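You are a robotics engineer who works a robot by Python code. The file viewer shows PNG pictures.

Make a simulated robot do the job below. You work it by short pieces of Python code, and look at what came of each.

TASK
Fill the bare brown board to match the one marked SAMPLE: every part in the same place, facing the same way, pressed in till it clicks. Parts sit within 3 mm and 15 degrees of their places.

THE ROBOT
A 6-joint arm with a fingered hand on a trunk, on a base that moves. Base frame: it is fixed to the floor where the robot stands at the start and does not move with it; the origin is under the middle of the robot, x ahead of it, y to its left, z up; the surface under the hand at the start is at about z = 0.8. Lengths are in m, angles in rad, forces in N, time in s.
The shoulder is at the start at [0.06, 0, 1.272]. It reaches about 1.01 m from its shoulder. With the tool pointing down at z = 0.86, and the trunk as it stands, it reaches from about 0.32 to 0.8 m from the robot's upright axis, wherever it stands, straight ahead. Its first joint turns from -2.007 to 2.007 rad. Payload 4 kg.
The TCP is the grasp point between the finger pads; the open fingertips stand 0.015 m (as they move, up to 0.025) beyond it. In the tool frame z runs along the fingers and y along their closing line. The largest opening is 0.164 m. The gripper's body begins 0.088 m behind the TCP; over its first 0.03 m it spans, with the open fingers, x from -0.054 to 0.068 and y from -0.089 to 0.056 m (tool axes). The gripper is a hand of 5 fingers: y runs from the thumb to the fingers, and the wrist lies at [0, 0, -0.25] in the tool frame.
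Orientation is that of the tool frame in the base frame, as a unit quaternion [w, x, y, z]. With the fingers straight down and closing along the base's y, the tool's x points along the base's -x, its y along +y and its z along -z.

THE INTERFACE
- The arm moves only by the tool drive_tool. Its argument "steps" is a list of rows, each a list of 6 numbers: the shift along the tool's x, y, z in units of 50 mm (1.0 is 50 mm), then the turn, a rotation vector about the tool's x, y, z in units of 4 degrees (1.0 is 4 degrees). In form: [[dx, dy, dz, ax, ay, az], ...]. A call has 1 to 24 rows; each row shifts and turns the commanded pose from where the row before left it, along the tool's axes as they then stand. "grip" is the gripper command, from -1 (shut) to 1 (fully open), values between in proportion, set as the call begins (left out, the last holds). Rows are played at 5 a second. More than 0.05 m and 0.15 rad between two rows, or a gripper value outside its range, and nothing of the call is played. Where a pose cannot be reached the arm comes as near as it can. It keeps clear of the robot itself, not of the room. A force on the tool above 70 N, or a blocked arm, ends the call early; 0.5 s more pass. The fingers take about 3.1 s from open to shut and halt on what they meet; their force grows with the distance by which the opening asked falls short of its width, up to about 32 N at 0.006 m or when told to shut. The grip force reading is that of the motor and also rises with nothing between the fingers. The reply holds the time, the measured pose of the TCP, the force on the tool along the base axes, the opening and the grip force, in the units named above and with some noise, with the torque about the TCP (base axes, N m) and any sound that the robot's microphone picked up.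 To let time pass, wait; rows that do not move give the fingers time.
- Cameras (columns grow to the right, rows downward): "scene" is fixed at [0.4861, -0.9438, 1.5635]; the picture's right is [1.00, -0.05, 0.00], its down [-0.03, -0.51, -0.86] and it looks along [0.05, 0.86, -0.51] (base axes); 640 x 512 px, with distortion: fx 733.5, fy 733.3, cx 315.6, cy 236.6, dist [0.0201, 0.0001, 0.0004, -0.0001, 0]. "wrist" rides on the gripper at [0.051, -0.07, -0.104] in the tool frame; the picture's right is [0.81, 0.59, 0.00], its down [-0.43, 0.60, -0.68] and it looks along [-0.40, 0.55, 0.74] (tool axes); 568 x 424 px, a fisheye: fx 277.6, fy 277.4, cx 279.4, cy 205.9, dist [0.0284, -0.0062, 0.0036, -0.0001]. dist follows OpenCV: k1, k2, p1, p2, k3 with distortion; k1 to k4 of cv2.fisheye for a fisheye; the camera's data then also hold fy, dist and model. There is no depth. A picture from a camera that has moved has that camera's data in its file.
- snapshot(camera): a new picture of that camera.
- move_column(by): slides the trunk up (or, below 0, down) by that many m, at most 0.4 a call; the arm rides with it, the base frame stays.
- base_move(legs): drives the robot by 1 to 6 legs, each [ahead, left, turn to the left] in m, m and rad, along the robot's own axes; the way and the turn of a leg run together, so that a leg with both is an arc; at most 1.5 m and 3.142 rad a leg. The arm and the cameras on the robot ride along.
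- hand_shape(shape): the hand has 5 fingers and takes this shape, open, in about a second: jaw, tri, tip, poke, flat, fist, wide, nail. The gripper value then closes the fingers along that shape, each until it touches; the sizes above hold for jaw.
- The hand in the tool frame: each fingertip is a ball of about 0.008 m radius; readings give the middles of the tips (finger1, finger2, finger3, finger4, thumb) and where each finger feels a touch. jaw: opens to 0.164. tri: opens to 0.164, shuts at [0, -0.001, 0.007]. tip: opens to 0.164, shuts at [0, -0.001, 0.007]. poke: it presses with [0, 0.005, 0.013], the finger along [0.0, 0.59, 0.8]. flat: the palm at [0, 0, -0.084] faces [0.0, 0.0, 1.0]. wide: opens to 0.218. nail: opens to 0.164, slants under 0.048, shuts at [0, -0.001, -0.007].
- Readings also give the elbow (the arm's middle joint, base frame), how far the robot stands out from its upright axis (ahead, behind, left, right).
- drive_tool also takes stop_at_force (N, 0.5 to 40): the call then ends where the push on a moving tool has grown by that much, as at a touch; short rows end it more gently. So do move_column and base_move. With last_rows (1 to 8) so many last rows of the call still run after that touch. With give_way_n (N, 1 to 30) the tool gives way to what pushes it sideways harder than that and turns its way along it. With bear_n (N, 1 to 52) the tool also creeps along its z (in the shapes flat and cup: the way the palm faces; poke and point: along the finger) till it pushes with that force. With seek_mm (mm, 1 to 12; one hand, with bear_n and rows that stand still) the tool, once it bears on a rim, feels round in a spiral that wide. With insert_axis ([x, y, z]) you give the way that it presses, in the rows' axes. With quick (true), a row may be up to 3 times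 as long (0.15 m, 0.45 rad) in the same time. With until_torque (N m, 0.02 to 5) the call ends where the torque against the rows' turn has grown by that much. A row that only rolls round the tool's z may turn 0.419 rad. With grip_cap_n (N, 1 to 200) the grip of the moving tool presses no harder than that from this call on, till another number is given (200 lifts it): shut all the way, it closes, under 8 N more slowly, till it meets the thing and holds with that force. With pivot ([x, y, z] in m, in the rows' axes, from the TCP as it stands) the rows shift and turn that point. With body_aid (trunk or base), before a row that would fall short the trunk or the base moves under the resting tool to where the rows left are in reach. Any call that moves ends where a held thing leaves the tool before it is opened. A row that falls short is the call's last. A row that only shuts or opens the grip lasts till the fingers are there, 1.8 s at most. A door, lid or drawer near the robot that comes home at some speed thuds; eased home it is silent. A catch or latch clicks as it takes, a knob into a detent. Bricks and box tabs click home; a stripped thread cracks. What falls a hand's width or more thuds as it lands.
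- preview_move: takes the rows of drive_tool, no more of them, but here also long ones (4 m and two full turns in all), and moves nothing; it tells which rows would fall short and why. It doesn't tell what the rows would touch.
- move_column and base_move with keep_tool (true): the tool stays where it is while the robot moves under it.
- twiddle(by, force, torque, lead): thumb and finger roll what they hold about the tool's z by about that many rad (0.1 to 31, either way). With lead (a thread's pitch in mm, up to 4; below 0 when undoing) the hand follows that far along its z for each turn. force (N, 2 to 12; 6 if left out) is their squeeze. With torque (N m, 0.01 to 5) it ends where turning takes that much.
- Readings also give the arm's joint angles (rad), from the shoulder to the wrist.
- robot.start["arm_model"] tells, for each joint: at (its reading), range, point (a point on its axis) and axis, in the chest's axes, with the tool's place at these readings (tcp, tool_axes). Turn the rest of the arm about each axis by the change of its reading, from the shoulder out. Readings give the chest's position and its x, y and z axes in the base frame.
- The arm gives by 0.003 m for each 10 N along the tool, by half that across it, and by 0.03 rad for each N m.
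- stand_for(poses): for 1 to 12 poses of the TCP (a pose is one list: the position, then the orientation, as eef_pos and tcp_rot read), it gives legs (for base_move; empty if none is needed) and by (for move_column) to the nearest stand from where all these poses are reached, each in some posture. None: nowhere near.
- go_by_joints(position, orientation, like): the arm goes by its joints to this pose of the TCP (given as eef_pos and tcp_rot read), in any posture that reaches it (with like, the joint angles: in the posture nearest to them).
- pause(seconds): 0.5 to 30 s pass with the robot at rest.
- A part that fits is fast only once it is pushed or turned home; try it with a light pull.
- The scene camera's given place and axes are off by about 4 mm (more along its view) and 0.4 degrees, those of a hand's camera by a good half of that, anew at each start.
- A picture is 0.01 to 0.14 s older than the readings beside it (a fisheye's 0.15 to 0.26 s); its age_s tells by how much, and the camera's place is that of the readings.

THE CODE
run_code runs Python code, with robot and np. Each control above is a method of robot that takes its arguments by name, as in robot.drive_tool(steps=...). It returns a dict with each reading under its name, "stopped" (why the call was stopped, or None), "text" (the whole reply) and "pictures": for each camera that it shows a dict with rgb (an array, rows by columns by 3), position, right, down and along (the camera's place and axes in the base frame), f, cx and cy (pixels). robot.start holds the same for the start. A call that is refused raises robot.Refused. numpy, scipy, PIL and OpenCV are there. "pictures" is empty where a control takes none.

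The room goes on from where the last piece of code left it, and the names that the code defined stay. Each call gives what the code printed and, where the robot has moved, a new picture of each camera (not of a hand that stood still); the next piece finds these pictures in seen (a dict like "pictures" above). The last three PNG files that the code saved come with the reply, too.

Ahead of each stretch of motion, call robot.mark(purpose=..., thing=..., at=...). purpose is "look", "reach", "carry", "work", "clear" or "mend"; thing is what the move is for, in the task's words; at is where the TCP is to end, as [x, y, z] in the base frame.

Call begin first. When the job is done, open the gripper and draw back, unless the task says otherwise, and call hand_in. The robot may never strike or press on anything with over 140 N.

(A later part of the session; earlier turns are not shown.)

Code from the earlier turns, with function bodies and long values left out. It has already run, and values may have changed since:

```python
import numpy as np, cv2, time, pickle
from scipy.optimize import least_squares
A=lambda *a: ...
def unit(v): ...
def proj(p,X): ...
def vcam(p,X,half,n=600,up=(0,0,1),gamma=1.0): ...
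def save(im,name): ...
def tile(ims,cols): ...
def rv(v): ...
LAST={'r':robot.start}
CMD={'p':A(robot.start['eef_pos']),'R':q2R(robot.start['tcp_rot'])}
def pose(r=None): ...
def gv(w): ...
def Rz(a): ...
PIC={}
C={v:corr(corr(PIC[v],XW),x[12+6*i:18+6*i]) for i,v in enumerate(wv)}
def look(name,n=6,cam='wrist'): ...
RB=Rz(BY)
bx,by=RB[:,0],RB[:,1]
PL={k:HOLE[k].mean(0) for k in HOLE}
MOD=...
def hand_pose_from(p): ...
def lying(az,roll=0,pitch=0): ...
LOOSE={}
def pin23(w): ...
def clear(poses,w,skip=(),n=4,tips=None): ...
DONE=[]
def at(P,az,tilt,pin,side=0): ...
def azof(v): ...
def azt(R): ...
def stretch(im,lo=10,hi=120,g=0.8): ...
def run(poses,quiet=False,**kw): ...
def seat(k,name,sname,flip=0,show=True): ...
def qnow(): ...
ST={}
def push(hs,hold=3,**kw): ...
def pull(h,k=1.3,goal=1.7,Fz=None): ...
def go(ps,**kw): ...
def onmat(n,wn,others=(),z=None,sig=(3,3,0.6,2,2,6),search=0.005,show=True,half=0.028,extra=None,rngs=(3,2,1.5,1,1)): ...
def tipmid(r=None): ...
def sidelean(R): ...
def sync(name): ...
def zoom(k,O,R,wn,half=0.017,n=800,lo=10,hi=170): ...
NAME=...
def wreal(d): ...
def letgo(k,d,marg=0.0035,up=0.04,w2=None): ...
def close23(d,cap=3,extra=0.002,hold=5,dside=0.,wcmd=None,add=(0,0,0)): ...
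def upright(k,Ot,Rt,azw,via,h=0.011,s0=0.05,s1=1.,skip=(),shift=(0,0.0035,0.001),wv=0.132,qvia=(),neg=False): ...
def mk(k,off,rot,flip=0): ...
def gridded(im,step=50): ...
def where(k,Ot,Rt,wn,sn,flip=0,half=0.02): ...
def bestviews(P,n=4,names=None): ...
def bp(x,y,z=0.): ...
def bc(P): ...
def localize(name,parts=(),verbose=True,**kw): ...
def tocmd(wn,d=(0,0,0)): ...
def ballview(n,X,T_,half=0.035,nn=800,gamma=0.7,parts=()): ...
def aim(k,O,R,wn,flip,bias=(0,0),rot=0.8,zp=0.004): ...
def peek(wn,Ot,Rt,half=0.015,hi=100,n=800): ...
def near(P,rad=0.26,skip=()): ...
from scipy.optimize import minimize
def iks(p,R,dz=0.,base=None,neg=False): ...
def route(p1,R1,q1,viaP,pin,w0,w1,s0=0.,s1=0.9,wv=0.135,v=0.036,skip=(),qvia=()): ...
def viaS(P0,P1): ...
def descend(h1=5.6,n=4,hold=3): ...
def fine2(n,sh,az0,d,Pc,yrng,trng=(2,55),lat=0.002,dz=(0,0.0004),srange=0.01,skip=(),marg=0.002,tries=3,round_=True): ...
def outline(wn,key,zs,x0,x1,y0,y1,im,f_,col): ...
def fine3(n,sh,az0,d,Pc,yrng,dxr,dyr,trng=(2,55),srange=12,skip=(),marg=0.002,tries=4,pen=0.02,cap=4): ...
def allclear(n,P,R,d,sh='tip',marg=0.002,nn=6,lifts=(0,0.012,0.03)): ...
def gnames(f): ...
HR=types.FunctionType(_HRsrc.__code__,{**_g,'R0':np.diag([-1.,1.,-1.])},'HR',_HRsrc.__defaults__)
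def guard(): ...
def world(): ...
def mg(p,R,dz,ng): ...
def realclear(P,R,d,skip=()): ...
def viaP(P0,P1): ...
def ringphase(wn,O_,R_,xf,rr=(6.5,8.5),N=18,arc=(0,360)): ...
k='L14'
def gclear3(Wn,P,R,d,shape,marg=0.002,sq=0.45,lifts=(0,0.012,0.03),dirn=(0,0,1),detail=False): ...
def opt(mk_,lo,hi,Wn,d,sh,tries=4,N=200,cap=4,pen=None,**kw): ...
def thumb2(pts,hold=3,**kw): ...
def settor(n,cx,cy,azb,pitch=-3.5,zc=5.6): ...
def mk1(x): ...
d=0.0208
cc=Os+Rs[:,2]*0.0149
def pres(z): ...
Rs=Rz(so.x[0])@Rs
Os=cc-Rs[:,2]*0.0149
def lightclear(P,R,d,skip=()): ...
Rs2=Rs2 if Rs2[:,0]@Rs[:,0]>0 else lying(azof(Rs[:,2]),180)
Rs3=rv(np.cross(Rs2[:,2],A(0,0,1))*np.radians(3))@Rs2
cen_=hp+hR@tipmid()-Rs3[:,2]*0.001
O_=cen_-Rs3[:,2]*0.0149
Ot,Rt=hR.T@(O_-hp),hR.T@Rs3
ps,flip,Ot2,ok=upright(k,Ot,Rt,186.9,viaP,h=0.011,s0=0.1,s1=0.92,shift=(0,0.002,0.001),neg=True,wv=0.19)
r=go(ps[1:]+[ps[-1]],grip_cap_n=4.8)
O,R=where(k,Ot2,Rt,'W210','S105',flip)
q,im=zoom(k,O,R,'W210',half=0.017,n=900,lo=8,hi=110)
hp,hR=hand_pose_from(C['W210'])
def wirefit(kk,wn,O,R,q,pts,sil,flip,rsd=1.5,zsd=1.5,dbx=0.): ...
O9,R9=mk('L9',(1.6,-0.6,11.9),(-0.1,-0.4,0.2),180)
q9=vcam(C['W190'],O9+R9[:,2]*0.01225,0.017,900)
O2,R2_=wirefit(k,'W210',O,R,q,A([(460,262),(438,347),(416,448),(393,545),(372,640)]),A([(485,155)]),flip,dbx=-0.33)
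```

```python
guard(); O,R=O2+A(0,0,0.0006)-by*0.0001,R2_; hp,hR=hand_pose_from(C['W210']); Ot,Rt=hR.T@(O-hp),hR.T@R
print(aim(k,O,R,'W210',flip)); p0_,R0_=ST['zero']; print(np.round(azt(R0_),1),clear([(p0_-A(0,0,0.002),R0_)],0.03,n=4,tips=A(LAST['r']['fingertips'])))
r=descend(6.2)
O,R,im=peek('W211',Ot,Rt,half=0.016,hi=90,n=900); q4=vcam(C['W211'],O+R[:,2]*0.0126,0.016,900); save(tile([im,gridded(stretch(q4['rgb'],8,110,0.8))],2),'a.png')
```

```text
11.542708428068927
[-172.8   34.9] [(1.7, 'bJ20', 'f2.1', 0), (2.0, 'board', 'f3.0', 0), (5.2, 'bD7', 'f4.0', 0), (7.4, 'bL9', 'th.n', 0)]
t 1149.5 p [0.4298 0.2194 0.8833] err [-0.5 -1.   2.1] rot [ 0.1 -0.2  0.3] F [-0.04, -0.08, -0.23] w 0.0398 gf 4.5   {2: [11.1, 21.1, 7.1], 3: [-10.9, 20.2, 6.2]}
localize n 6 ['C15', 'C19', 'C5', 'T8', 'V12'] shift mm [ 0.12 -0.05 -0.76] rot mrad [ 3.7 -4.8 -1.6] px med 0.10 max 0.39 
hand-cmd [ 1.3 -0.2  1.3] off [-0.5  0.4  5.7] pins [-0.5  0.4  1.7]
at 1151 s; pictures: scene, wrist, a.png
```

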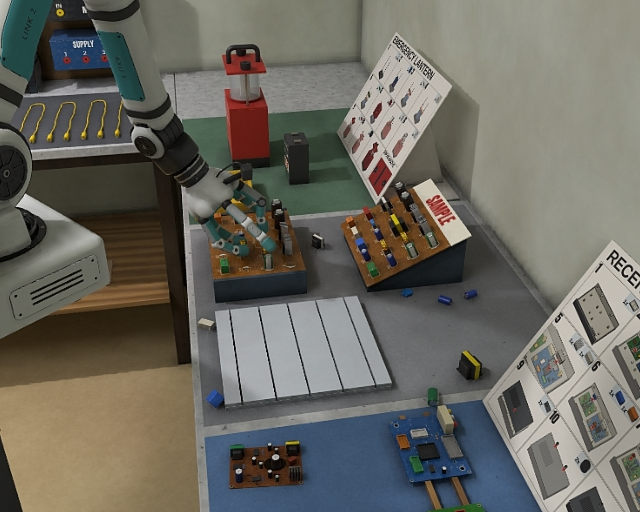

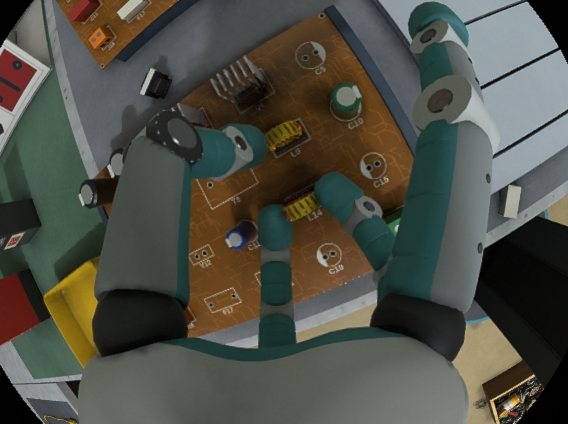

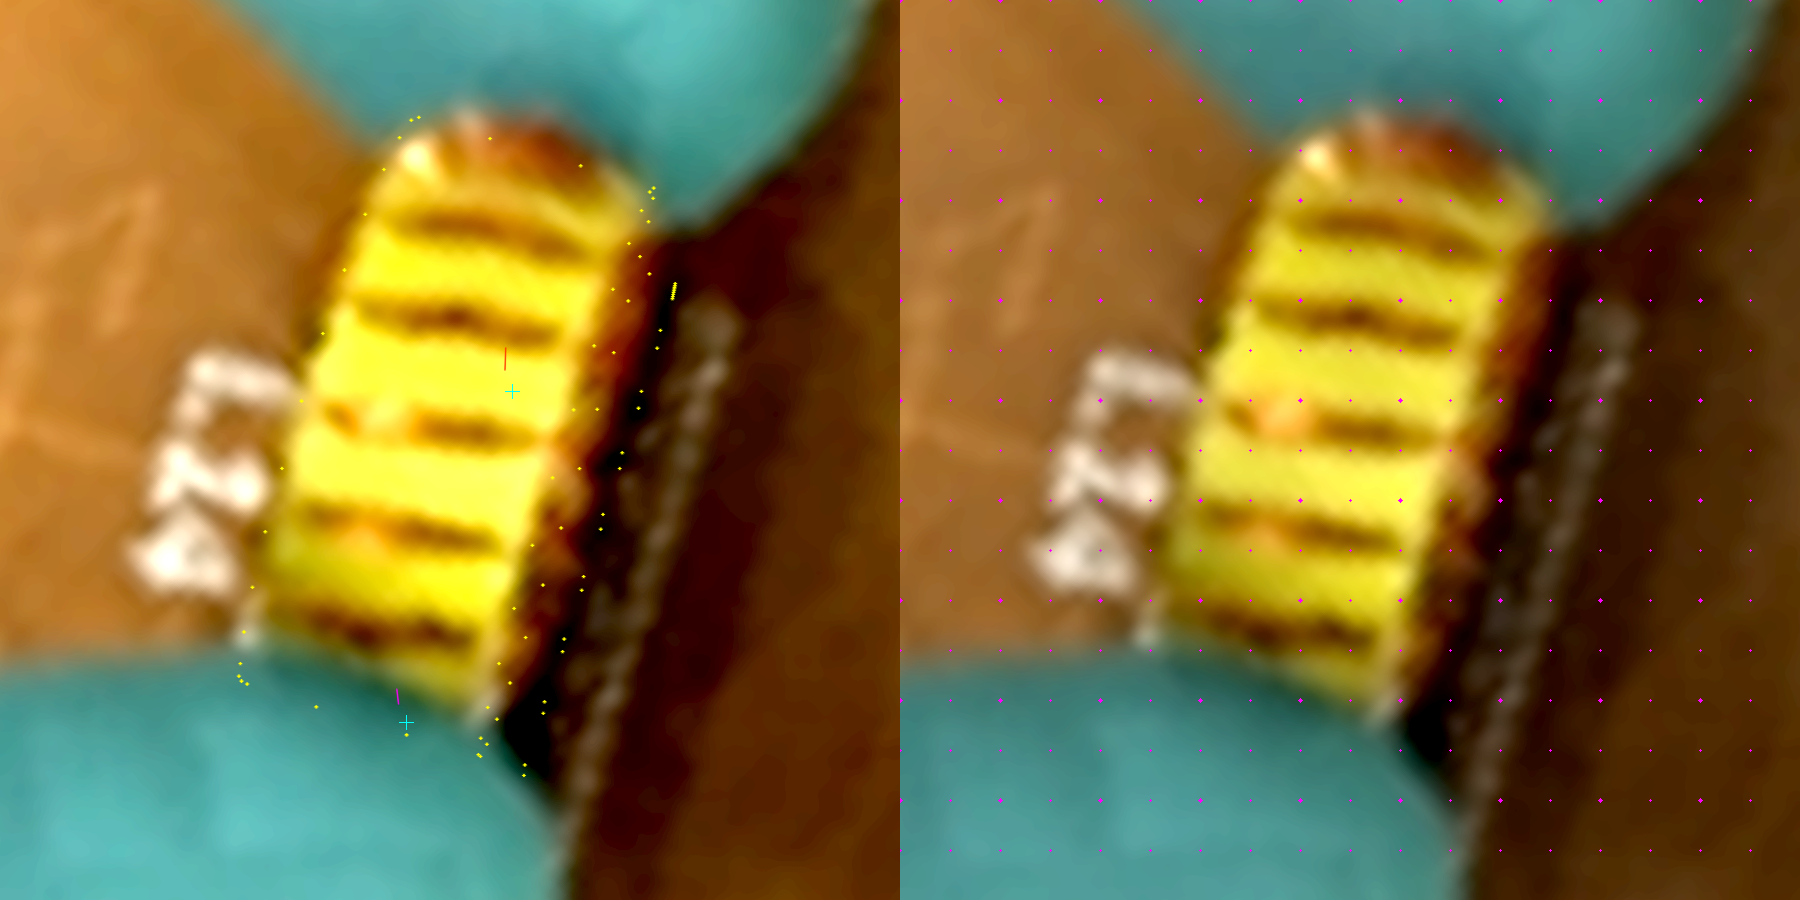

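```python
p0_,R0_=ST['zero']; ST['zero']=(p0_+bx*0.00045-by*0.00035+A(0,0,0.0004),R0_)
robot.mark(purpose='work',thing=NAME[k],at=list(ST['zero'][0])); r=push([5.4,4.4,3.0,1.6])
```

```text
t 1153.2 p [0.4306 0.2176 0.8798] err [-0.2 -2.5  2.8] rot [ 0.1 -0.2  0.3] F [-0.29, 0.05, 0.39] w 0.0394 gf 4.5   {2: [11.2, 20.8, 7.2], 3: [-10.6, 20.3, 4.6]}
at 1153 s; pictures: scene, wrist
```

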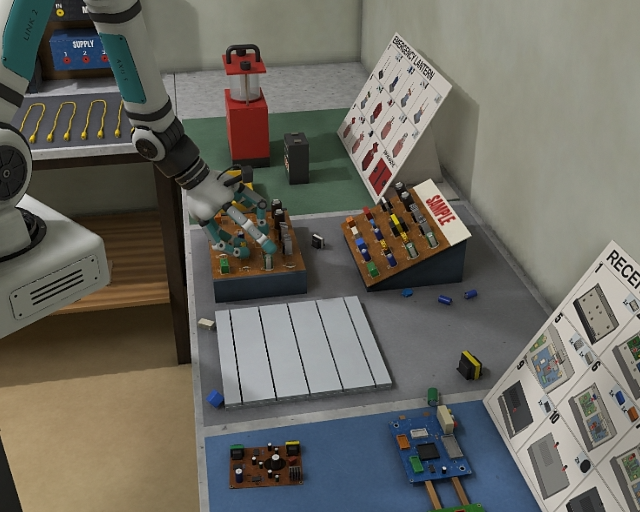

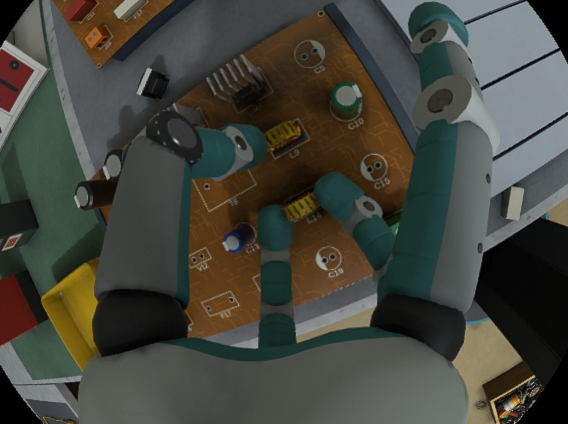

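```python
r=push([0.9,0.3],hold=4); print(r.get('heard'))
if r['mean force'][2]<0.7: r=push([-0.7,-1.7,-2.6]); print(r.get('heard'))
```

```text
t 1156.6 p [0.4304 0.2182 0.8786] err [-0.4 -1.9  2.9] rot [ 0.1 -0.2  0.3] F [-0.33, -0.01, 1.08] w 0.0394 gf 5.1   {2: [11.8, 19.3, 7.1], 3: [-11.4, 18.2, 4.6]}
None
at 1157 s; pictures: scene, wrist
```

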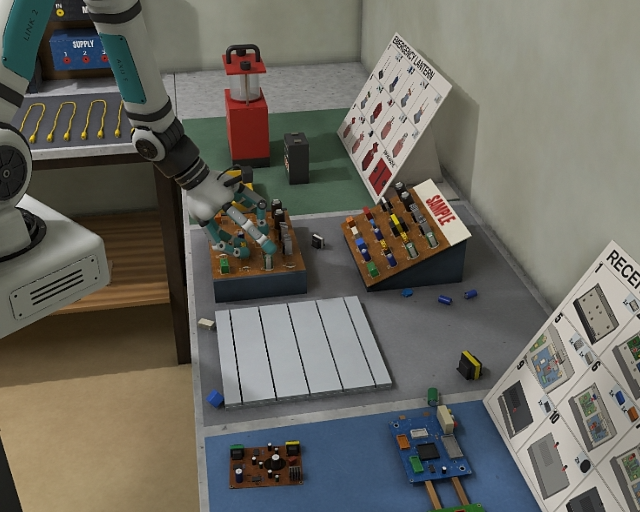

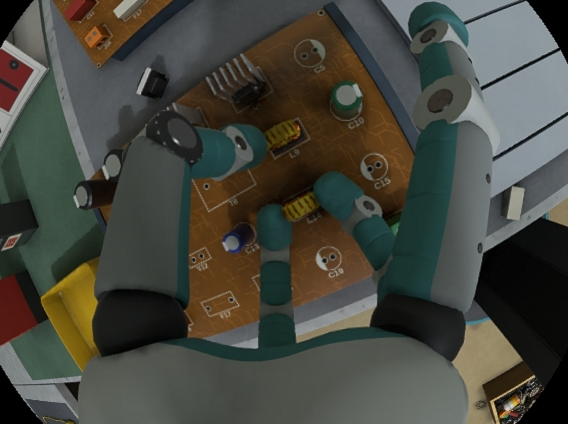

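```python
O,R,im=peek('W212',Ot,Rt,half=0.016,hi=90,n=900); q4=vcam(C['W212'],O+R[:,2]*0.0126,0.016,900); save(tile([im,gridded(stretch(q4['rgb'],5,60,0.8))],2),'a.png')
hp,hR=hand_pose_from(C['W212']); print(np.round(A(LAST['r']['fingertips'])*1e3,1).tolist(), RB.T@(hp+hR@tipmid()-PL[k])*1e3)
look('S106',8,'scene'); q2,im2=zoom(k,O,R,'S106',half=0.03,n=700,lo=10,hi=200); save(im2,'b.png')
```

```text
localize n 7 ['C15', 'C19', 'C5', 'F17', 'T8', 'V12'] shift mm [ 0.66  0.12 -0.27] rot mrad [ 2.4 -2.5 -1.4] px med 0.07 max 0.36 
hand-cmd [ 1.4 -0.1  1.9] off [0.  0.1 0.8] pins [ 0.1  0.1 -3.2]
[[94.6, -30.5, 3.4], [18.0, 20.0, 6.0], [-17.8, 19.5, 6.0], [-95.3, -31.1, 2.2], [-0.1, -24.3, 5.6]] [ 2.0319  0.5418 17.0045]
at 1164 s; pictures: a.png, b.png
```

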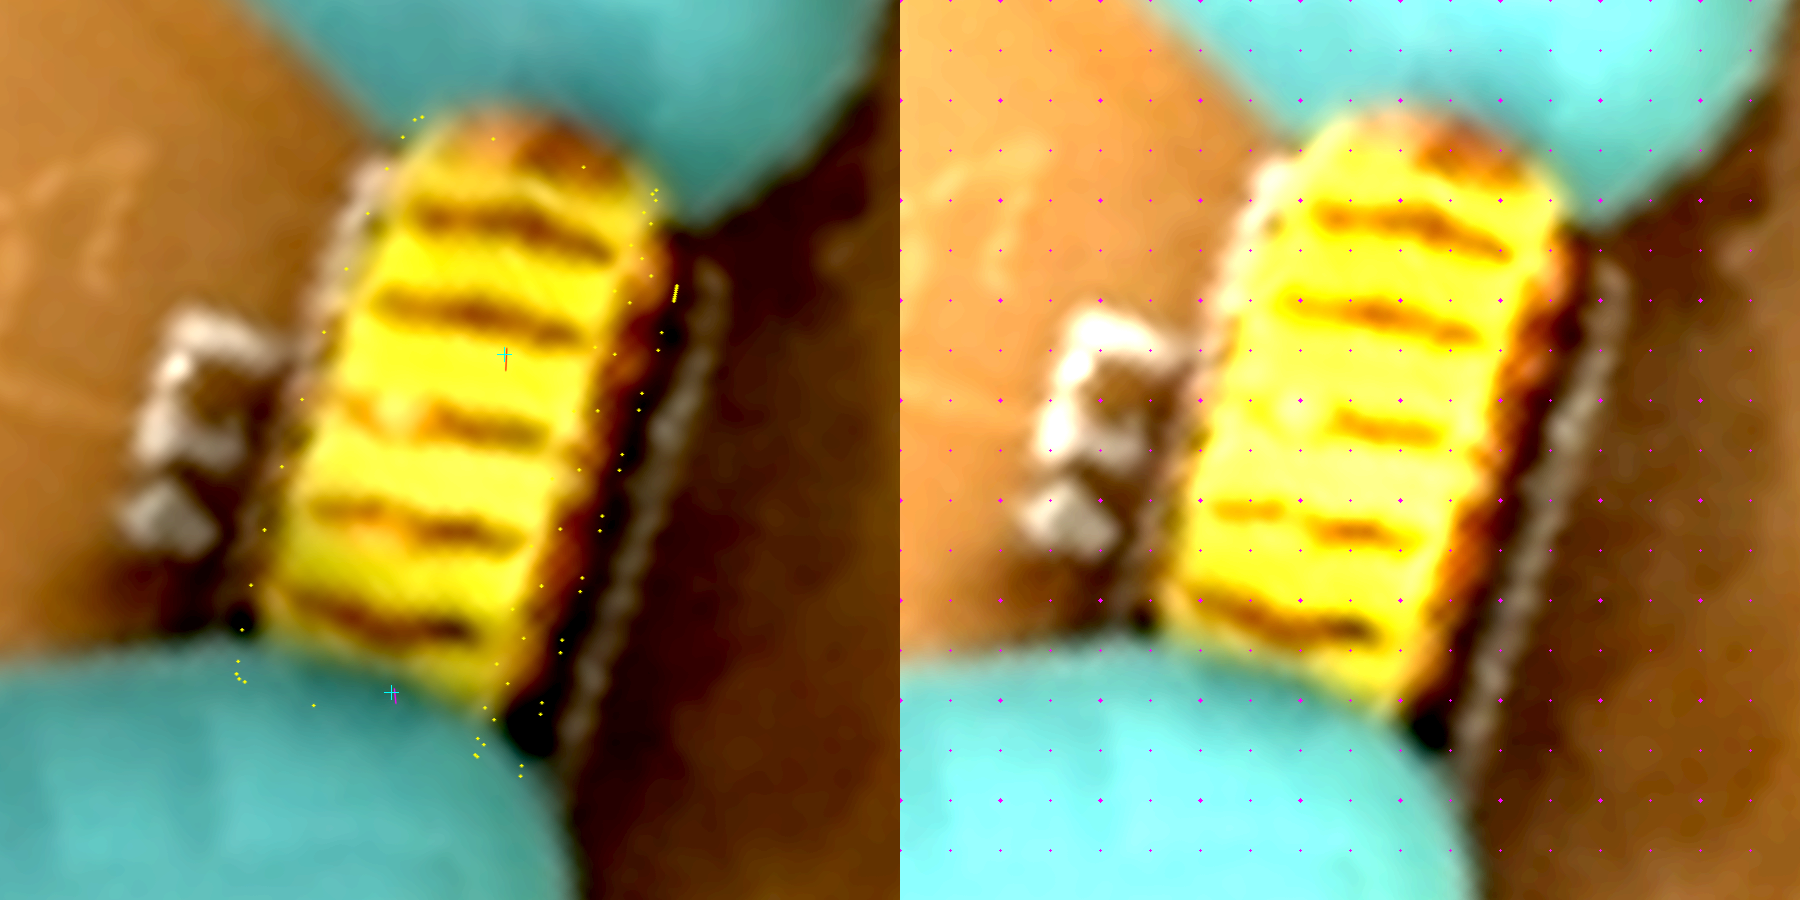

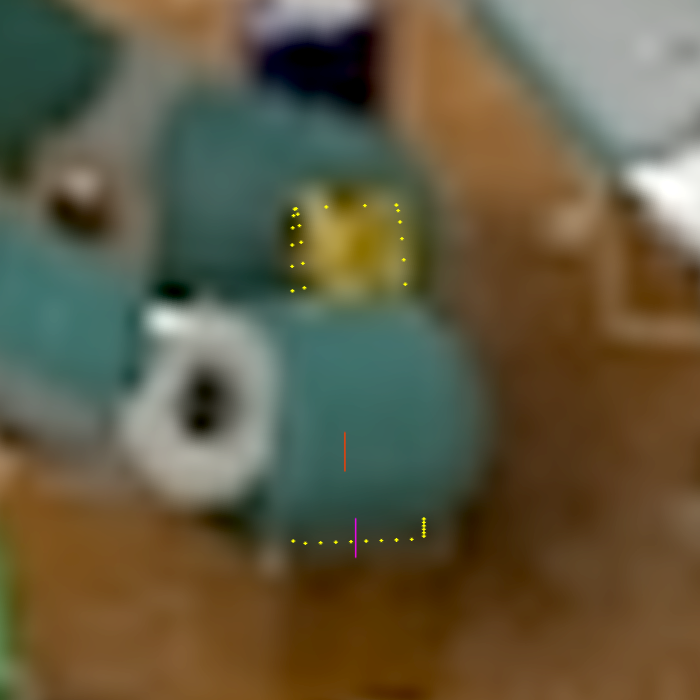

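```python
def sideview(sn,kk,hs,half=0.02,n=450):
    q=vcam(C[sn],PL[kk]+A(0,0,0.026),half,n); im=stretch(q['rgb'],10,200,0.8).copy(); ff=np.radians(np.arange(0,360,2.))
    for h_ in hs:
        v=proj(q,PL[kk]+np.c_[0*ff,10.4*np.sin(ff),h_+14.9+10.4*np.cos(ff)]/1e3@RB.T); y=int(v[:,1].min()); cv2.line(im,(n//2+70,y),(n//2+110,y),(255,0,255),1); cv2.putText(im,str(h_),(n//2+115,y+4),0,0.4,(255,0,255),1)
    return im
save(tile([sideview('S104','L9',(0,2,4)),sideview('S106','L14',(0,2,4,6)),sideview('S105','L14',(8,10,12,14)),sideview('S101','L9',(8,10,12,14))],4),'a.png')
```

```text
at 1164 s; pictures: a.png
```

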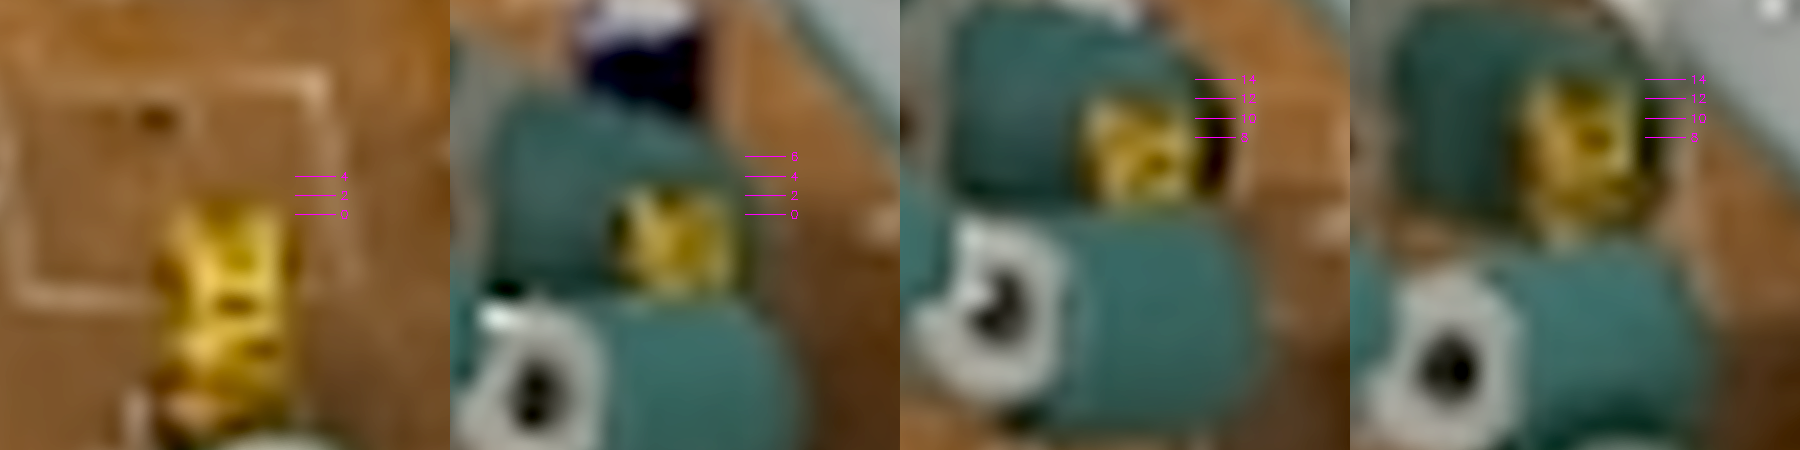

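```python
guard(); r=push([-0.7,-1.7,-2.6]); print(r.get('heard'))
```

```text
t 1167.6 p [0.4295 0.2167 0.8757] err [-1.3 -3.4  2.9] rot [ 0.1 -0.   0.3] F [-0.76, -0.51, 2.34] w 0.0397 gf 4.7  HEARD snap {2: [12.6, 19.2, 6.2], 3: [-11.1, 18.8, 5.5]}
snap
at 1168 s; pictures: scene, wrist
```

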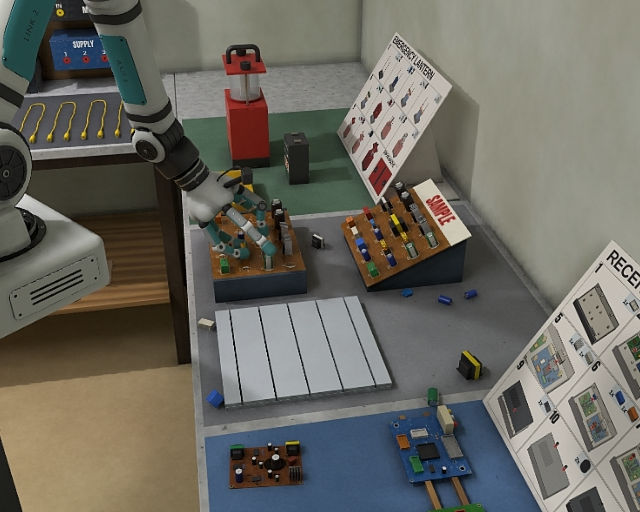

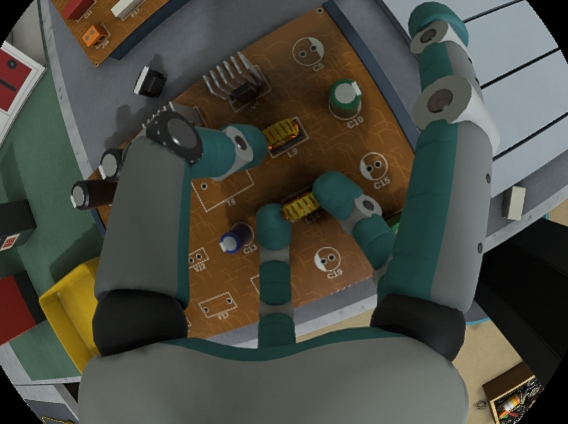

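```python
ok=pull(-2.6,1.1,goal=1.7,Fz=2.3)
if ok:
    r=letgo(k,d,marg=0.003,up=0.036)
    look('W213',8); look('S107',8,'scene'); localize('W213'); sync('W213'); seat(k,'W213','S107',flip)
print(DONE)
```

```text
t 1170.6 p [0.4289 0.2195 0.8788] err [-1.9 -0.6  2.3] rot [ 0.1 -0.3  0.4] F [-0.11, -0.67, -1.6] w 0.0392 gf 5.7   {2: [10.7, 20.6, 7.1], 3: [-11.4, 19.5, 6.3]}
  holds at 1.6 N
t 1172.5 p [0.4373 0.2212 0.9167] err [-0.  -0.4  0.8] rot [ 0.1 -0.3  0.4] F [-0.4, 0.0, -0.5] w 0.053 gf 0.0   
localize n 6 ['C15', 'C5', 'T8', 'V12'] shift mm [ 1.72 -0.59 -4.85] rot mrad [ 1.9 -2.4 -0.7] px med 0.14 max 0.24 
seat L14 gap -1.3 tilt 1.5 -1.2 off 0.3 0.3 yaw -2.0 score 1.39
['C1', 'C11', 'J20', 'J16', 'Q3', 'Q4', 'C10', 'C2', 'D7', 'C13', 'L9', 'L14']
at 1172 s; pictures: scene, wrist, a.png
```

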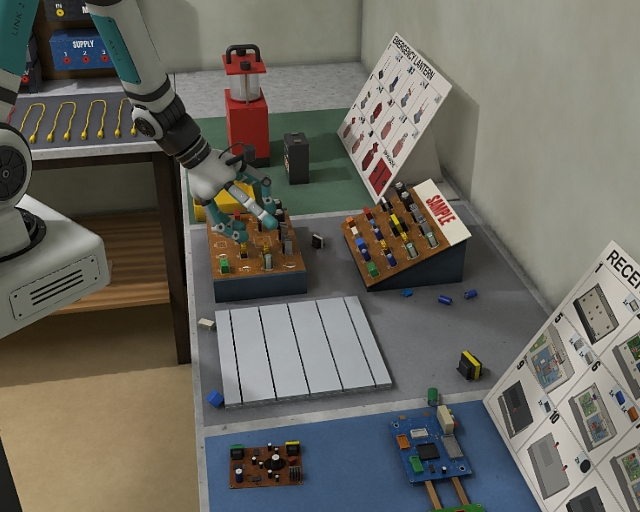

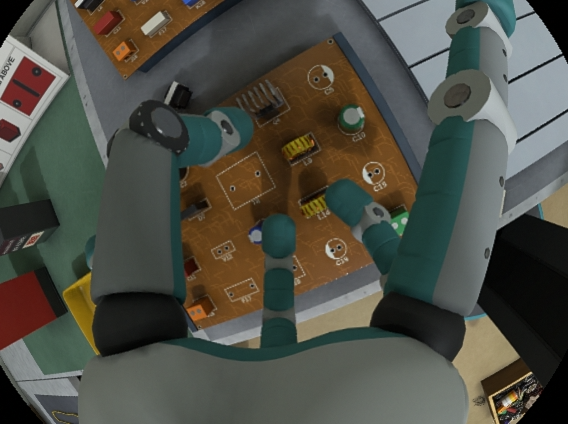

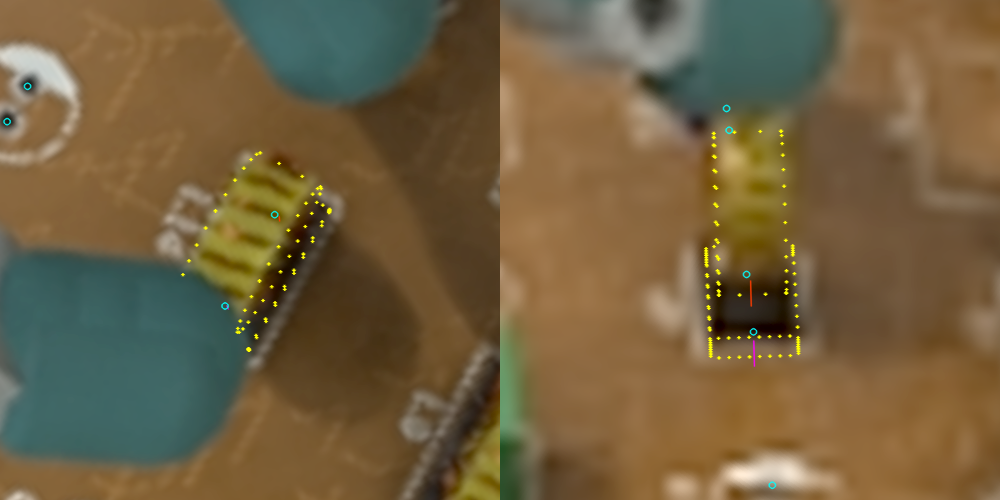

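```python
guard(); look('W214',8); localize('W214'); hp,hR=hand_pose_from(C['W214']); print('hand-cmd',np.round((hp-CMD['p'])*1e3,1),'reading-cmd',np.round((pose()[0]-CMD['p'])*1e3,1)); sync('W214')
k='L6'; o=LOOSE['L6']; print(bestviews(o['O'],8))
ims=onmat('L6','W210',others=['W182','W181'],sig=(2,2,1.5,5,5,5),search=0.002,half=0.026); save(tile(ims,3),'a.png')
print(bc(o['O']),np.round(RB.T@o['R'],3))
dL=0.0235
for az_ in (187,7):
    for t in (5,12,20,28,34,40):
        print(az_,t,[(c_[0],c_[1],c_[2]) for c_ in realclear(PL['L6']+A(0,0,0.0165),HR(az_-0.1,t,0),dL)],[(c_[0],c_[1],c_[2]) for c_ in clear([at(PL['L6']+A(0,0,0.0175),az_,t,pin23(wreal(dL+0.005)))],wreal(dL+0.005),n=2)])
```

```text
localize n 6 ['C15', 'C5', 'T8', 'V12'] shift mm [ 1.7  -0.58 -4.85] rot mrad [ 2.  -2.4 -0.7] px med 0.14 max 0.24 
hand-cmd [-0.  0. -0.] reading-cmd [-0.5 -0.6  2.8]
[(0.185, 'W184'), (0.187, 'W183'), (0.206, 'W182'), (0.209, 'W181'), (0.214, 'W20'), (0.215, 'W19'), (0.217, 'W169'), (0.219, 'W18')]
L6 centre [0.5612 0.3082 0.8138] moved [0.8 1.6 0.9] az 34.0 pitch 87.3 roll 0.4 score 0.67
[112.8  32.7   4.3] [[ 0.811 -0.584  0.042]
 [ 0.583  0.812  0.021]
 [-0.046  0.007  0.999]]
187 5 [(-18.0, 'bC1', 'th.0'), (-5.2, 'bQ3', 'f1.0'), (3.3, 'bD7', 'f2.0')] [(1.6, 'bD7', 'f2.0'), (5.5, 'bC1', 'th.0')]
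187 12 [(-16.1, 'bC1', 'th.0'), (-2.9, 'bQ3', 'f1.0'), (3.2, 'bD7', 'f2.0')] [(1.5, 'bD7', 'f2.0'), (4.4, 'bC1', 'th.0')]
187 20 [(-10.7, 'bC1', 'th.0'), (3.1, 'bQ3', 'f1.0'), (3.2, 'bD7', 'f2.0')] [(1.4, 'bD7', 'f2.0'), (3.7, 'bC1', 'th.0')]
187 28 [(-6.4, 'bC1', 'th.0'), (3.2, 'bD7', 'f2.0'), (7.8, 'board', 'f2.n')] [(1.3, 'bD7', 'f2.0'), (7.6, 'bC1', 'th.0')]
187 34 [(-2.8, 'bC1', 'th.0'), (3.2, 'bD7', 'f2.0'), (6.8, 'bC11', 'f2.1')] [(1.2, 'bD7', 'f2.0'), (9.1, 'board', 'f2.n')]
187 40 [(0.8, 'bC1', 'th.0'), (3.2, 'bD7', 'f2.0'), (4.9, 'bC11', 'f2.1')] [(1.2, 'bD7', 'f2.0'), (9.1, 'bC11', 'f2.1')]
7 5 [(-6.0, 'bC11', 'th.0'), (3.3, 'bD7', 'f3.0'), (5.7, 'bC13', 'f4.0')] [(1.6, 'bD7', 'f3.0'), (3.0, 'bJ16', 'th.0')]
7 12 [(-1.8, 'bC11', 'th.n'), (1.6, 'bC2', 'f3.1'), (3.2, 'bD7', 'f3.0')] [(1.5, 'bD7', 'f3.0'), (5.4, 'bC2', 'f3.1')]
7 20 [(-3.4, 'bC2', 'f3.1'), (3.2, 'bD7', 'f3.0'), (3.8, 'bC11', 'th.n')] [(0.8, 'bC2', 'f3.1'), (1.4, 'bD7', 'f3.0')]
7 28 [(-8.2, 'bC2', 'f3.1'), (3.2, 'bD7', 'f3.0'), (7.8, 'board', 'f2.n')] [(-4.0, 'bC2', 'f3.1'), (1.3, 'bD7', 'f3.0')]
7 34 [(-10.0, 'bC2', 'f3.1'), (3.2, 'bD7', 'f3.0'), (7.8, 'bC1', 'f2.1')] [(-7.7, 'bC2', 'f3.1'), (1.3, 'bD7', 'f3.0')]
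7 40 [(-12.1, 'bC2', 'f3.1'), (3.2, 'bD7', 'f3.0'), (7.3, 'bC1', 'f2.1')] [(-10.6, 'bC2', 'f3.1'), (1.2, 'bD7', 'f3.0')]
at 1172 s; pictures: a.png
```

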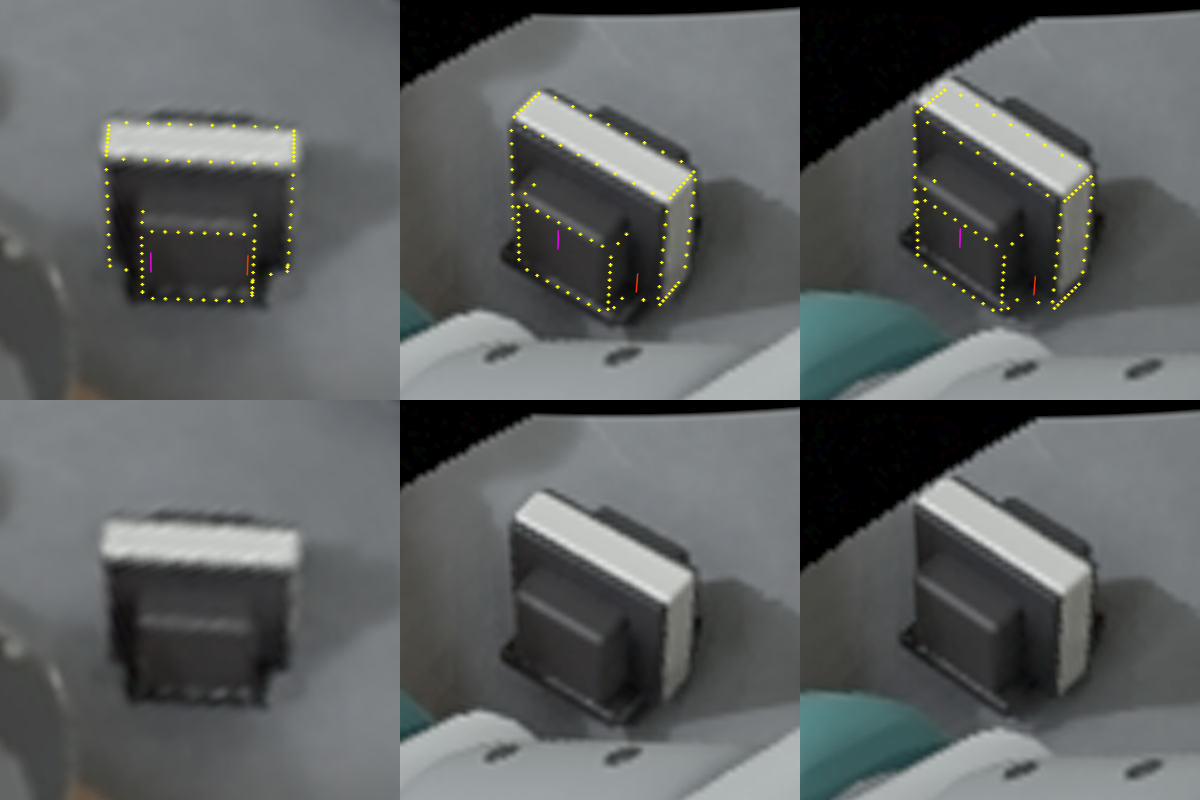

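```python
guard(); Wn=near(o['O'],0.3,('L6','table')); azy=azof(o['R'][:,1])
def mk1(x):
    return o['O']+o['R'][:,2]*x[3]/1e3+o['R'][:,0]*x[4]/1e3,HR(azy+x[0],x[1],x[2])
for sh in ('tip','jaw'):
    for y0 in (-90,90):
        for tr in ((8,20),(20,34),(34,52)):
            x,P,R=opt(mk1,(y0-8,tr[0],-6,14,-1),(y0+8,tr[1],6,18,1),Wn,0.0235,sh,marg=0.002,sq=0.5,N=100,tries=2,cap=6)
for t in (10,13,16,19):
    for sd in (-6,-3,0,3):
        print(t,sd,[(c_[0],c_[1],c_[2]) for c_ in realclear(PL['L6']+A(0,0,0.0175),HR(6.9,t,sd),dL)][:2])
```

```text
tip [-82.  20.   6.  18.   1.] [114.4  33.6  22.3] [(-1.1, 'board', 'th.0'), (0.7, 'bC1', 'f1.1s'), (1.1, 'bC2', 'f1.1s'), (4.1, 'sJ16', 'f3.2s'), (4.3, 'sF17', 'f3.2s')]
tip [-82.   22.5   5.4  16.3  -0.1] [113.4  32.9  20.7] [(-0.8, 'bC1', 'f1.1s'), (-0.8, 'board', 'th.0'), (1.9, 'bC2', 'f1.1s'), (2.0, 'sJ16', 'f3.2s'), (2.9, 'sF17', 'f3.2s')]
tip [-98.   45.1  -4.7  15.6   1. ] [114.3  33.6  19.8] [(-4.7, 'sF17', 'f3.2'), (-4.6, 'sJ16', 'f3.2s'), (-4.5, 'bC1', 'f1.1s'), (-4.3, 'sample', 'f3.2s'), (-4.3, 'stand', 'f3.2s')]
tip [88.7 11.1  5.2 18.   0.1] [113.7  33.1  22.3] [(-1.4, 'board', 'f3.1s'), (-1.1, 'sample', 'f1.0s'), (-1.1, 'stand', 'f1.0s'), (-0.9, 'sC13', 'f1.0'), (-0.1, 'bC2', 'f3.2s')]
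tip [91.  20.  -0.9 18.  -0.9] [112.8  32.5  22.4] [(-3.8, 'board', 'f3.1s'), (-3.8, 'sample', 'f1.0s'), (-3.8, 'stand', 'f1.0s'), (-1.4, 'sC13', 'f1.0'), (-0.1, 'bC2', 'f3.2')]
tip [88.7 34.  -6.  18.  -0. ] [113.6  33.   22.3] [(-11.1, 'board', 'f3.1s'), (-9.6, 'sC13', 'f1.0'), (-5.5, 'bQ3', 'f3.2s'), (0.9, 'bC2', 'f3.2'), (1.1, 'sample', 'f1.0s')]
jaw [-91.9  20.    6.   17.    1. ] [114.3  33.6  21.3] [(-7.0, 'board', 'f1.0'), (0.8, 'sF17', 'f3.2s'), (2.4, 'bQ3', 'th.1'), (2.5, 'bC2', 'f1.1'), (11.0, 'sample', 'f3.1s')]
jaw [-84.3  34.    6.   17.3   1. ] [114.4  33.6  21.6] [(-2.3, 'board', 'f1.0'), (-2.0, 'sJ16', 'f3.2s'), (-1.9, 'sF17', 'f3.2'), (1.9, 'sample', 'f3.2s'), (1.9, 'stand', 'f3.2s')]
jaw [-87.1  36.1   3.4  16.9   1. ] [114.3  33.6  21.2] [(-2.2, 'sF17', 'f3.2'), (-2.1, 'board', 'f1.0'), (-2.1, 'sJ16', 'f3.2s'), (1.3, 'sample', 'f3.2s'), (1.3, 'stand', 'f3.2s')]
jaw [85.7 13.1  0.2 18.   0.2] [113.7  33.1  22.3] [(0.7, 'board', 'f3.1s'), (0.7, 'sF17', 'f1.1'), (0.7, 'sJ16', 'th.0'), (0.9, 'sample', 'f1.0'), (1.4, 'bC2', 'f3.2s')]
jaw [91.7 20.  -6.  18.   0.6] [114.1  33.4  22.3] [(-0.7, 'board', 'f3.1s'), (-0.7, 'sF17', 'f1.1'), (1.6, 'sample', 'f1.0'), (3.6, 'stand', 'f1.0'), (4.7, 'bC2', 'f3.2')]
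jaw [88.7 34.  -6.  18.  -0. ] [113.6  33.   22.3] [(-11.1, 'board', 'f3.1s'), (-5.5, 'bQ3', 'f3.2s'), (0.9, 'bC2', 'f3.2'), (8.4, 'sF17', 'f1.0'), (11.2, 'sample', 'f1.0')]
10 -6 [(-2.6, 'bC11', 'th.n'), (4.7, 'bD7', 'f3.0')]
10 -3 [(-2.4, 'bC11', 'th.n'), (4.0, 'bD7', 'f3.0')]
10 0 [(-2.2, 'bC11', 'th.n'), (3.5, 'bD7', 'f3.0')]
10 3 [(-2.4, 'bC11', 'th.n'), (1.9, 'bC2', 'f3.1')]
13 -6 [(-0.4, 'bC11', 'th.n'), (4.5, 'bC2', 'f3.1')]
13 -3 [(-0.3, 'bC11', 'th.n'), (3.1, 'bC2', 'f3.1')]
13 0 [(-0.1, 'bC11', 'th.n'), (1.9, 'bC2', 'f3.1')]
13 3 [(-0.3, 'bC11', 'th.n'), (0.1, 'bC2', 'f3.1')]
16 -6 [(1.7, 'bC11', 'th.n'), (2.6, 'bC2', 'f3.1')]
16 -3 [(1.2, 'bC2', 'f3.1'), (1.9, 'bC11', 'th.n')]
16 0 [(-0.0, 'bC2', 'f3.1'), (2.0, 'bC11', 'th.n')]
16 3 [(-1.6, 'bC2', 'f3.1'), (1.9, 'bC11', 'th.n')]
19 -6 [(0.7, 'bC2', 'f3.1'), (3.8, 'bC11', 'th.n')]
19 -3 [(-0.8, 'bC2', 'f3.1'), (3.9, 'bD7', 'f3.0')]
19 0 [(-2.0, 'bC2', 'f3.1'), (3.4, 'bD7', 'f3.0')]
19 3 [(-3.3, 'bC2', 'f3.1'), (3.0, 'bD7', 'f3.0')]
at 1172 s; pictures: none, as the robot has not moved
```

```python
def joint(n,kk,mk_,lo,hi,d,sh,azw,sq=0.55,N=150,tries=3,cap=3,wi=0.,marg=0.002,sqi=None):
    o_=LOOSE[n]; Wa=near(o_['O'],0.3,(n,'table')); Wb={j:f for j,f in near(PL[kk],0.25,(n,'table')).items() if j[0]=='b' and j[1]!='l'}
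    lo,hi=A(lo),A(hi); X_=lambda u:lo+(hi-lo)*np.clip(u,0,1); n_=len(lo)
    def ins(P,R):
        Pr,Rr=o_['R'].T@(P-o_['O']),o_['R'].T@R
        Rp=min((RB@Rz(f_) for f_ in (0,180)),key=lambda Rp:abs((azt(Rp@Rr)[0]-azw+180)%360-180)); return PL[kk]+Rp@Pr-A(0,0,0.0005),Rp@Rr
    def cost(u):
        P,R=mk_(X_(u)); a=gclear3(Wa,P,R,d,sh,marg=marg,sq=sq)[0]; b=gclear3(Wb,*ins(P,R),d,sh,marg=marg,sq=sqi or sq+0.15)[0]+wi
        return -min(a,b,cap)-0.1*min(a,cap)-0.1*min(b,cap)
    U=np.random.RandomState(0).rand(N,n_); cs=[cost(u) for u in U]; best=None
    for i in np.argsort(cs)[:tries]:
        so=minimize(cost,U[i],method='Nelder-Mead',options=dict(maxfev=200,initial_simplex=np.r_[[U[i]],U[i]+0.15*np.eye(n_)*np.sign(0.5-U[i])]))
        if best is None or so.fun<best.fun: best=so
    x=X_(best.x); P,R=mk_(x); Pi,Ri=ins(P,R); print(sh,np.round(x,1),'pick',gclear3(Wa,P,R,d,sh,marg=marg,sq=sq,detail=True)[:4]); print('    ins',np.round(azt(Ri),0),'side %.0f'%sidelean(Ri),gclear3(Wb,Pi,Ri,d,sh,marg=marg,sq=sqi or sq+0.15,detail=True)[:3]); return x,P,R
res_L6={}
for sh,y0,tr,azw in (('tip',-90,(10,28),7),('tip',90,(5,20),7),('jaw',90,(5,22),7),('jaw',-90,(30,46),187)):
    res_L6[sh,y0]=joint('L6','L6',mk1,(y0-10,tr[0],-8,14,-1),(y0+10,tr[1],8,18,1),0.0235,sh,azw)
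```

```text
tip [-80.   23.   -0.4  18.   -0.4] pick [(-0.7, 'board', 'f1.0s'), (-0.2, 'bC2', 'f1.1s'), (1.1, 'bC1', 'f1.1s'), (2.3, 'sJ16', 'f3.2s')]
    ins [17. 20.] side -1 [(-0.7, 'bC2', 'f3.1s'), (3.6, 'bD7', 'f3.0'), (5.4, 'bC1', 'f3.1s')]
tip [88.1  8.6  6.7 18.  -0. ] pick [(-1.0, 'sample', 'f1.0s'), (-1.0, 'stand', 'f1.0s'), (-0.9, 'board', 'f3.1s'), (-0.9, 'sC13', 'f1.0')]
    ins [ 4. 11.] side 7 [(0.1, 'bD7', 'f3.0'), (0.3, 'bC2', 'f3.1s'), (1.3, 'bC11', 'th.ns')]
jaw [84.9 15.5 -3.3 18.  -0.8] pick [(0.8, 'board', 'f3.1s'), (0.9, 'sF17', 'f1.1'), (0.9, 'sJ16', 'th.0'), (0.9, 'sample', 'f1.0')]
    ins [ 3. 18.] side -3 [(1.3, 'bC2', 'f3.1s'), (2.1, 'bD7', 'f3.0'), (5.9, 'bC11', 'f4.0s')]
jaw [-87.6  36.7   2.8  18.    1. ] pick [(-1.9, 'sF17', 'f3.2'), (-1.9, 'sJ16', 'f3.2s'), (-1.8, 'board', 'f1.0'), (1.9, 'sample', 'f3.2s')]
    ins [-172.   34.] side 2 [(-0.8, 'bC2', 'f1.0'), (1.9, 'bD7', 'f2.0'), (2.7, 'bC1', 'th.0s')]
at 1172 s; pictures: none, as the robot has not moved
```

```python
for ym in (3,6):
    res_L6['t',ym]=joint('L6','L6',mk1,(-90-ym,10,-8,14,-0.3),(-90+ym,30,8,18,0.3),0.0235,'tip',7,sq=0.35,wi=2,sqi=0.7)
res_L6['j']=joint('L6','L6',mk1,(90-5,5,-8,14,-0.3),(90+5,25,8,18,0.3),0.0235,'jaw',7,sq=0.35,sqi=0.7)
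for key in (('t',6),'j'):
    x,P,R=res_L6[key]; print(key,np.round(iks(P-R@pin23(0.054),R)[0],2))
print(np.round(iks(*at(PL['L6']+A(0,0,0.018),7,18,pin23(0.04)))[0],2),np.round(qnow(),2))
```

```text
tip [-87.   20.    5.4  18.    0.2] pick [(-4.6, 'bC1', 'f1.1s'), (-4.6, 'board', 'th.0'), (3.1, 'sF17', 'f3.2s'), (5.1, 'bQ3', 'th.1')]
    ins [ 8. 17.] side 5 [(-2.9, 'bC2', 'f3.1s'), (1.3, 'bD7', 'f3.0'), (5.7, 'bC11', 'th.ns')]
tip [-84.   21.6   0.7  18.   -0. ] pick [(-2.3, 'bC1', 'f1.1s'), (-2.3, 'board', 'th.0'), (5.2, 'bC2', 'f1.1s'), (5.6, 'sJ16', 'f3.2s')]
    ins [13. 19.] side 0 [(-1.8, 'bC2', 'f3.1s'), (2.5, 'bD7', 'f3.0'), (7.1, 'bC11', 'th.ns')]
jaw [86.  11.1  2.5 18.  -0.2] pick [(1.0, 'board', 'f3.1s'), (1.0, 'sF17', 'f1.1'), (1.0, 'sJ16', 'th.0'), (1.0, 'sample', 'f1.0')]
    ins [ 2. 14.] side 3 [(1.1, 'bD7', 'f3.0'), (1.2, 'bC2', 'f3.1s'), (2.4, 'bC11', 'f4.0s')]
('t', 6) [ 0.06  1.14  0.    1.1  -0.03  1.27 -0.1 ]
j [ 0.05  0.91  0.    1.55 -0.12  0.5  -2.97]
[-0.07  0.87  0.    1.51  0.25  1.01  0.57] [-0.26  0.46  0.    2.31  1.68 -0.55  2.23]
at 1172 s; pictures: none, as the robot has not moved
```

```python
guard(); d=0.0235; wo=wreal(d+0.0048); pin=pin23(wo); print(wo)
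Pg,Rg=mk1((-82,22,1.5,17.5,0)); print([c_ for c_ in gclear3(Wn,Pg,Rg,d,'tip',marg=0.002,sq=0.45,detail=True)])
Ph=Pg+A(0,0,0.024); p1,R1=Ph-Rg@pin,Rg; q1,m=iks(p1,R1); P0=CMD['p']+CMD['R']@pin; print(bc(P0),np.round(q1,2),m)
ps=route(p1,R1,q1,[(0.15,P0+A(0,0,0.03)+bx*0.005),(0.45,bp(35,-5,150)),(0.72,bp(100,25,125)),(0.9,Ph+A(0,0,0.03))],pin,0.053,wo,s0=0.05,s1=0.8,wv=0.14)
```

```text
0.054602245661789714
[(-0.8, 'board', 'th.0'), (-0.4, 'bC1', 'f1.1s'), (2.4, 'bC2', 'f1.1s'), (3.2, 'sJ16', 'f3.2s'), (7.9, 'sF17', 'f3.2s')]
[-39.1 -41.2  93.1] [ 0.06  1.1   0.    1.11 -0.03  1.31 -0.14] 0.1034832283667324
  crossing band 0.0 0.75 4
23 rows every row is in reach [(12.7, 'L6', 'f3.n', 22), (13.3, 'bQ3', 'th.0', 22), (16.1, 'board', 'th.n', 22), (19.3, 'bC1', 'f1.1', 22)]
at 1172 s; pictures: scene, wrist
```

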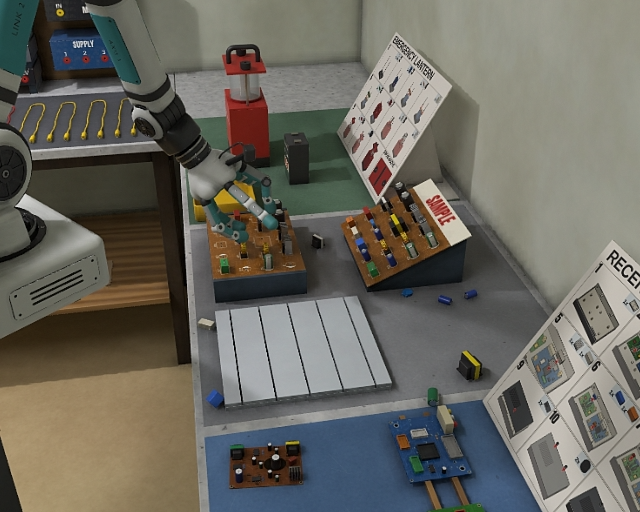

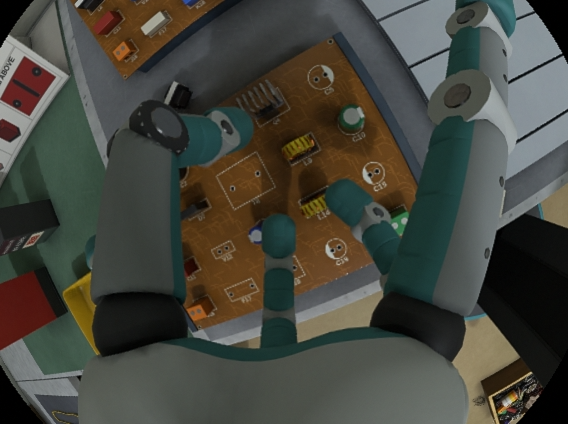

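```python
robot.mark(purpose='reach',thing=NAME[k],at=list(p1)); r=go(ps+[ps[-1]],grip=gv(wo))
look('W215',10); print(localize('W215')); hp,hR=hand_pose_from(C['W215']); print('hand-cmd',np.round((hp-CMD['p'])*1e3,1)); sync('W215')
ims=onmat('L6','W215',others=['W210','W182'],sig=(2,2,1,3,3,4),search=0.002,half=0.026); save(tile(ims,3),'a.png'); print(bc(o['O']),np.round(RB.T@o['R'],3))
```

```text
t 1177.4 p [0.5452 0.2884 0.8656] err [-1.3 -1.4  3.6] rot [-0.3  0.1 -0.1] F [0.2, -0.5, -0.7] w 0.0547 gf 0.0   
  q [0.058, 1.079, 0.0, 1.143, -0.037, 1.306, -0.134]
localize: too few
False
hand-cmd [-1.2 -1.6  5.1]
L6 centre [0.5604 0.3074 0.814 ] moved [-0.8 -0.8  0.3] az 31.1 pitch 83.2 roll 1.2 score 0.61
[111.2  31.7   4.7] [[ 0.816 -0.568  0.108]
 [ 0.567  0.823  0.049]
 [-0.116  0.022  0.993]]
at 1177 s; pictures: scene, wrist, a.png
```

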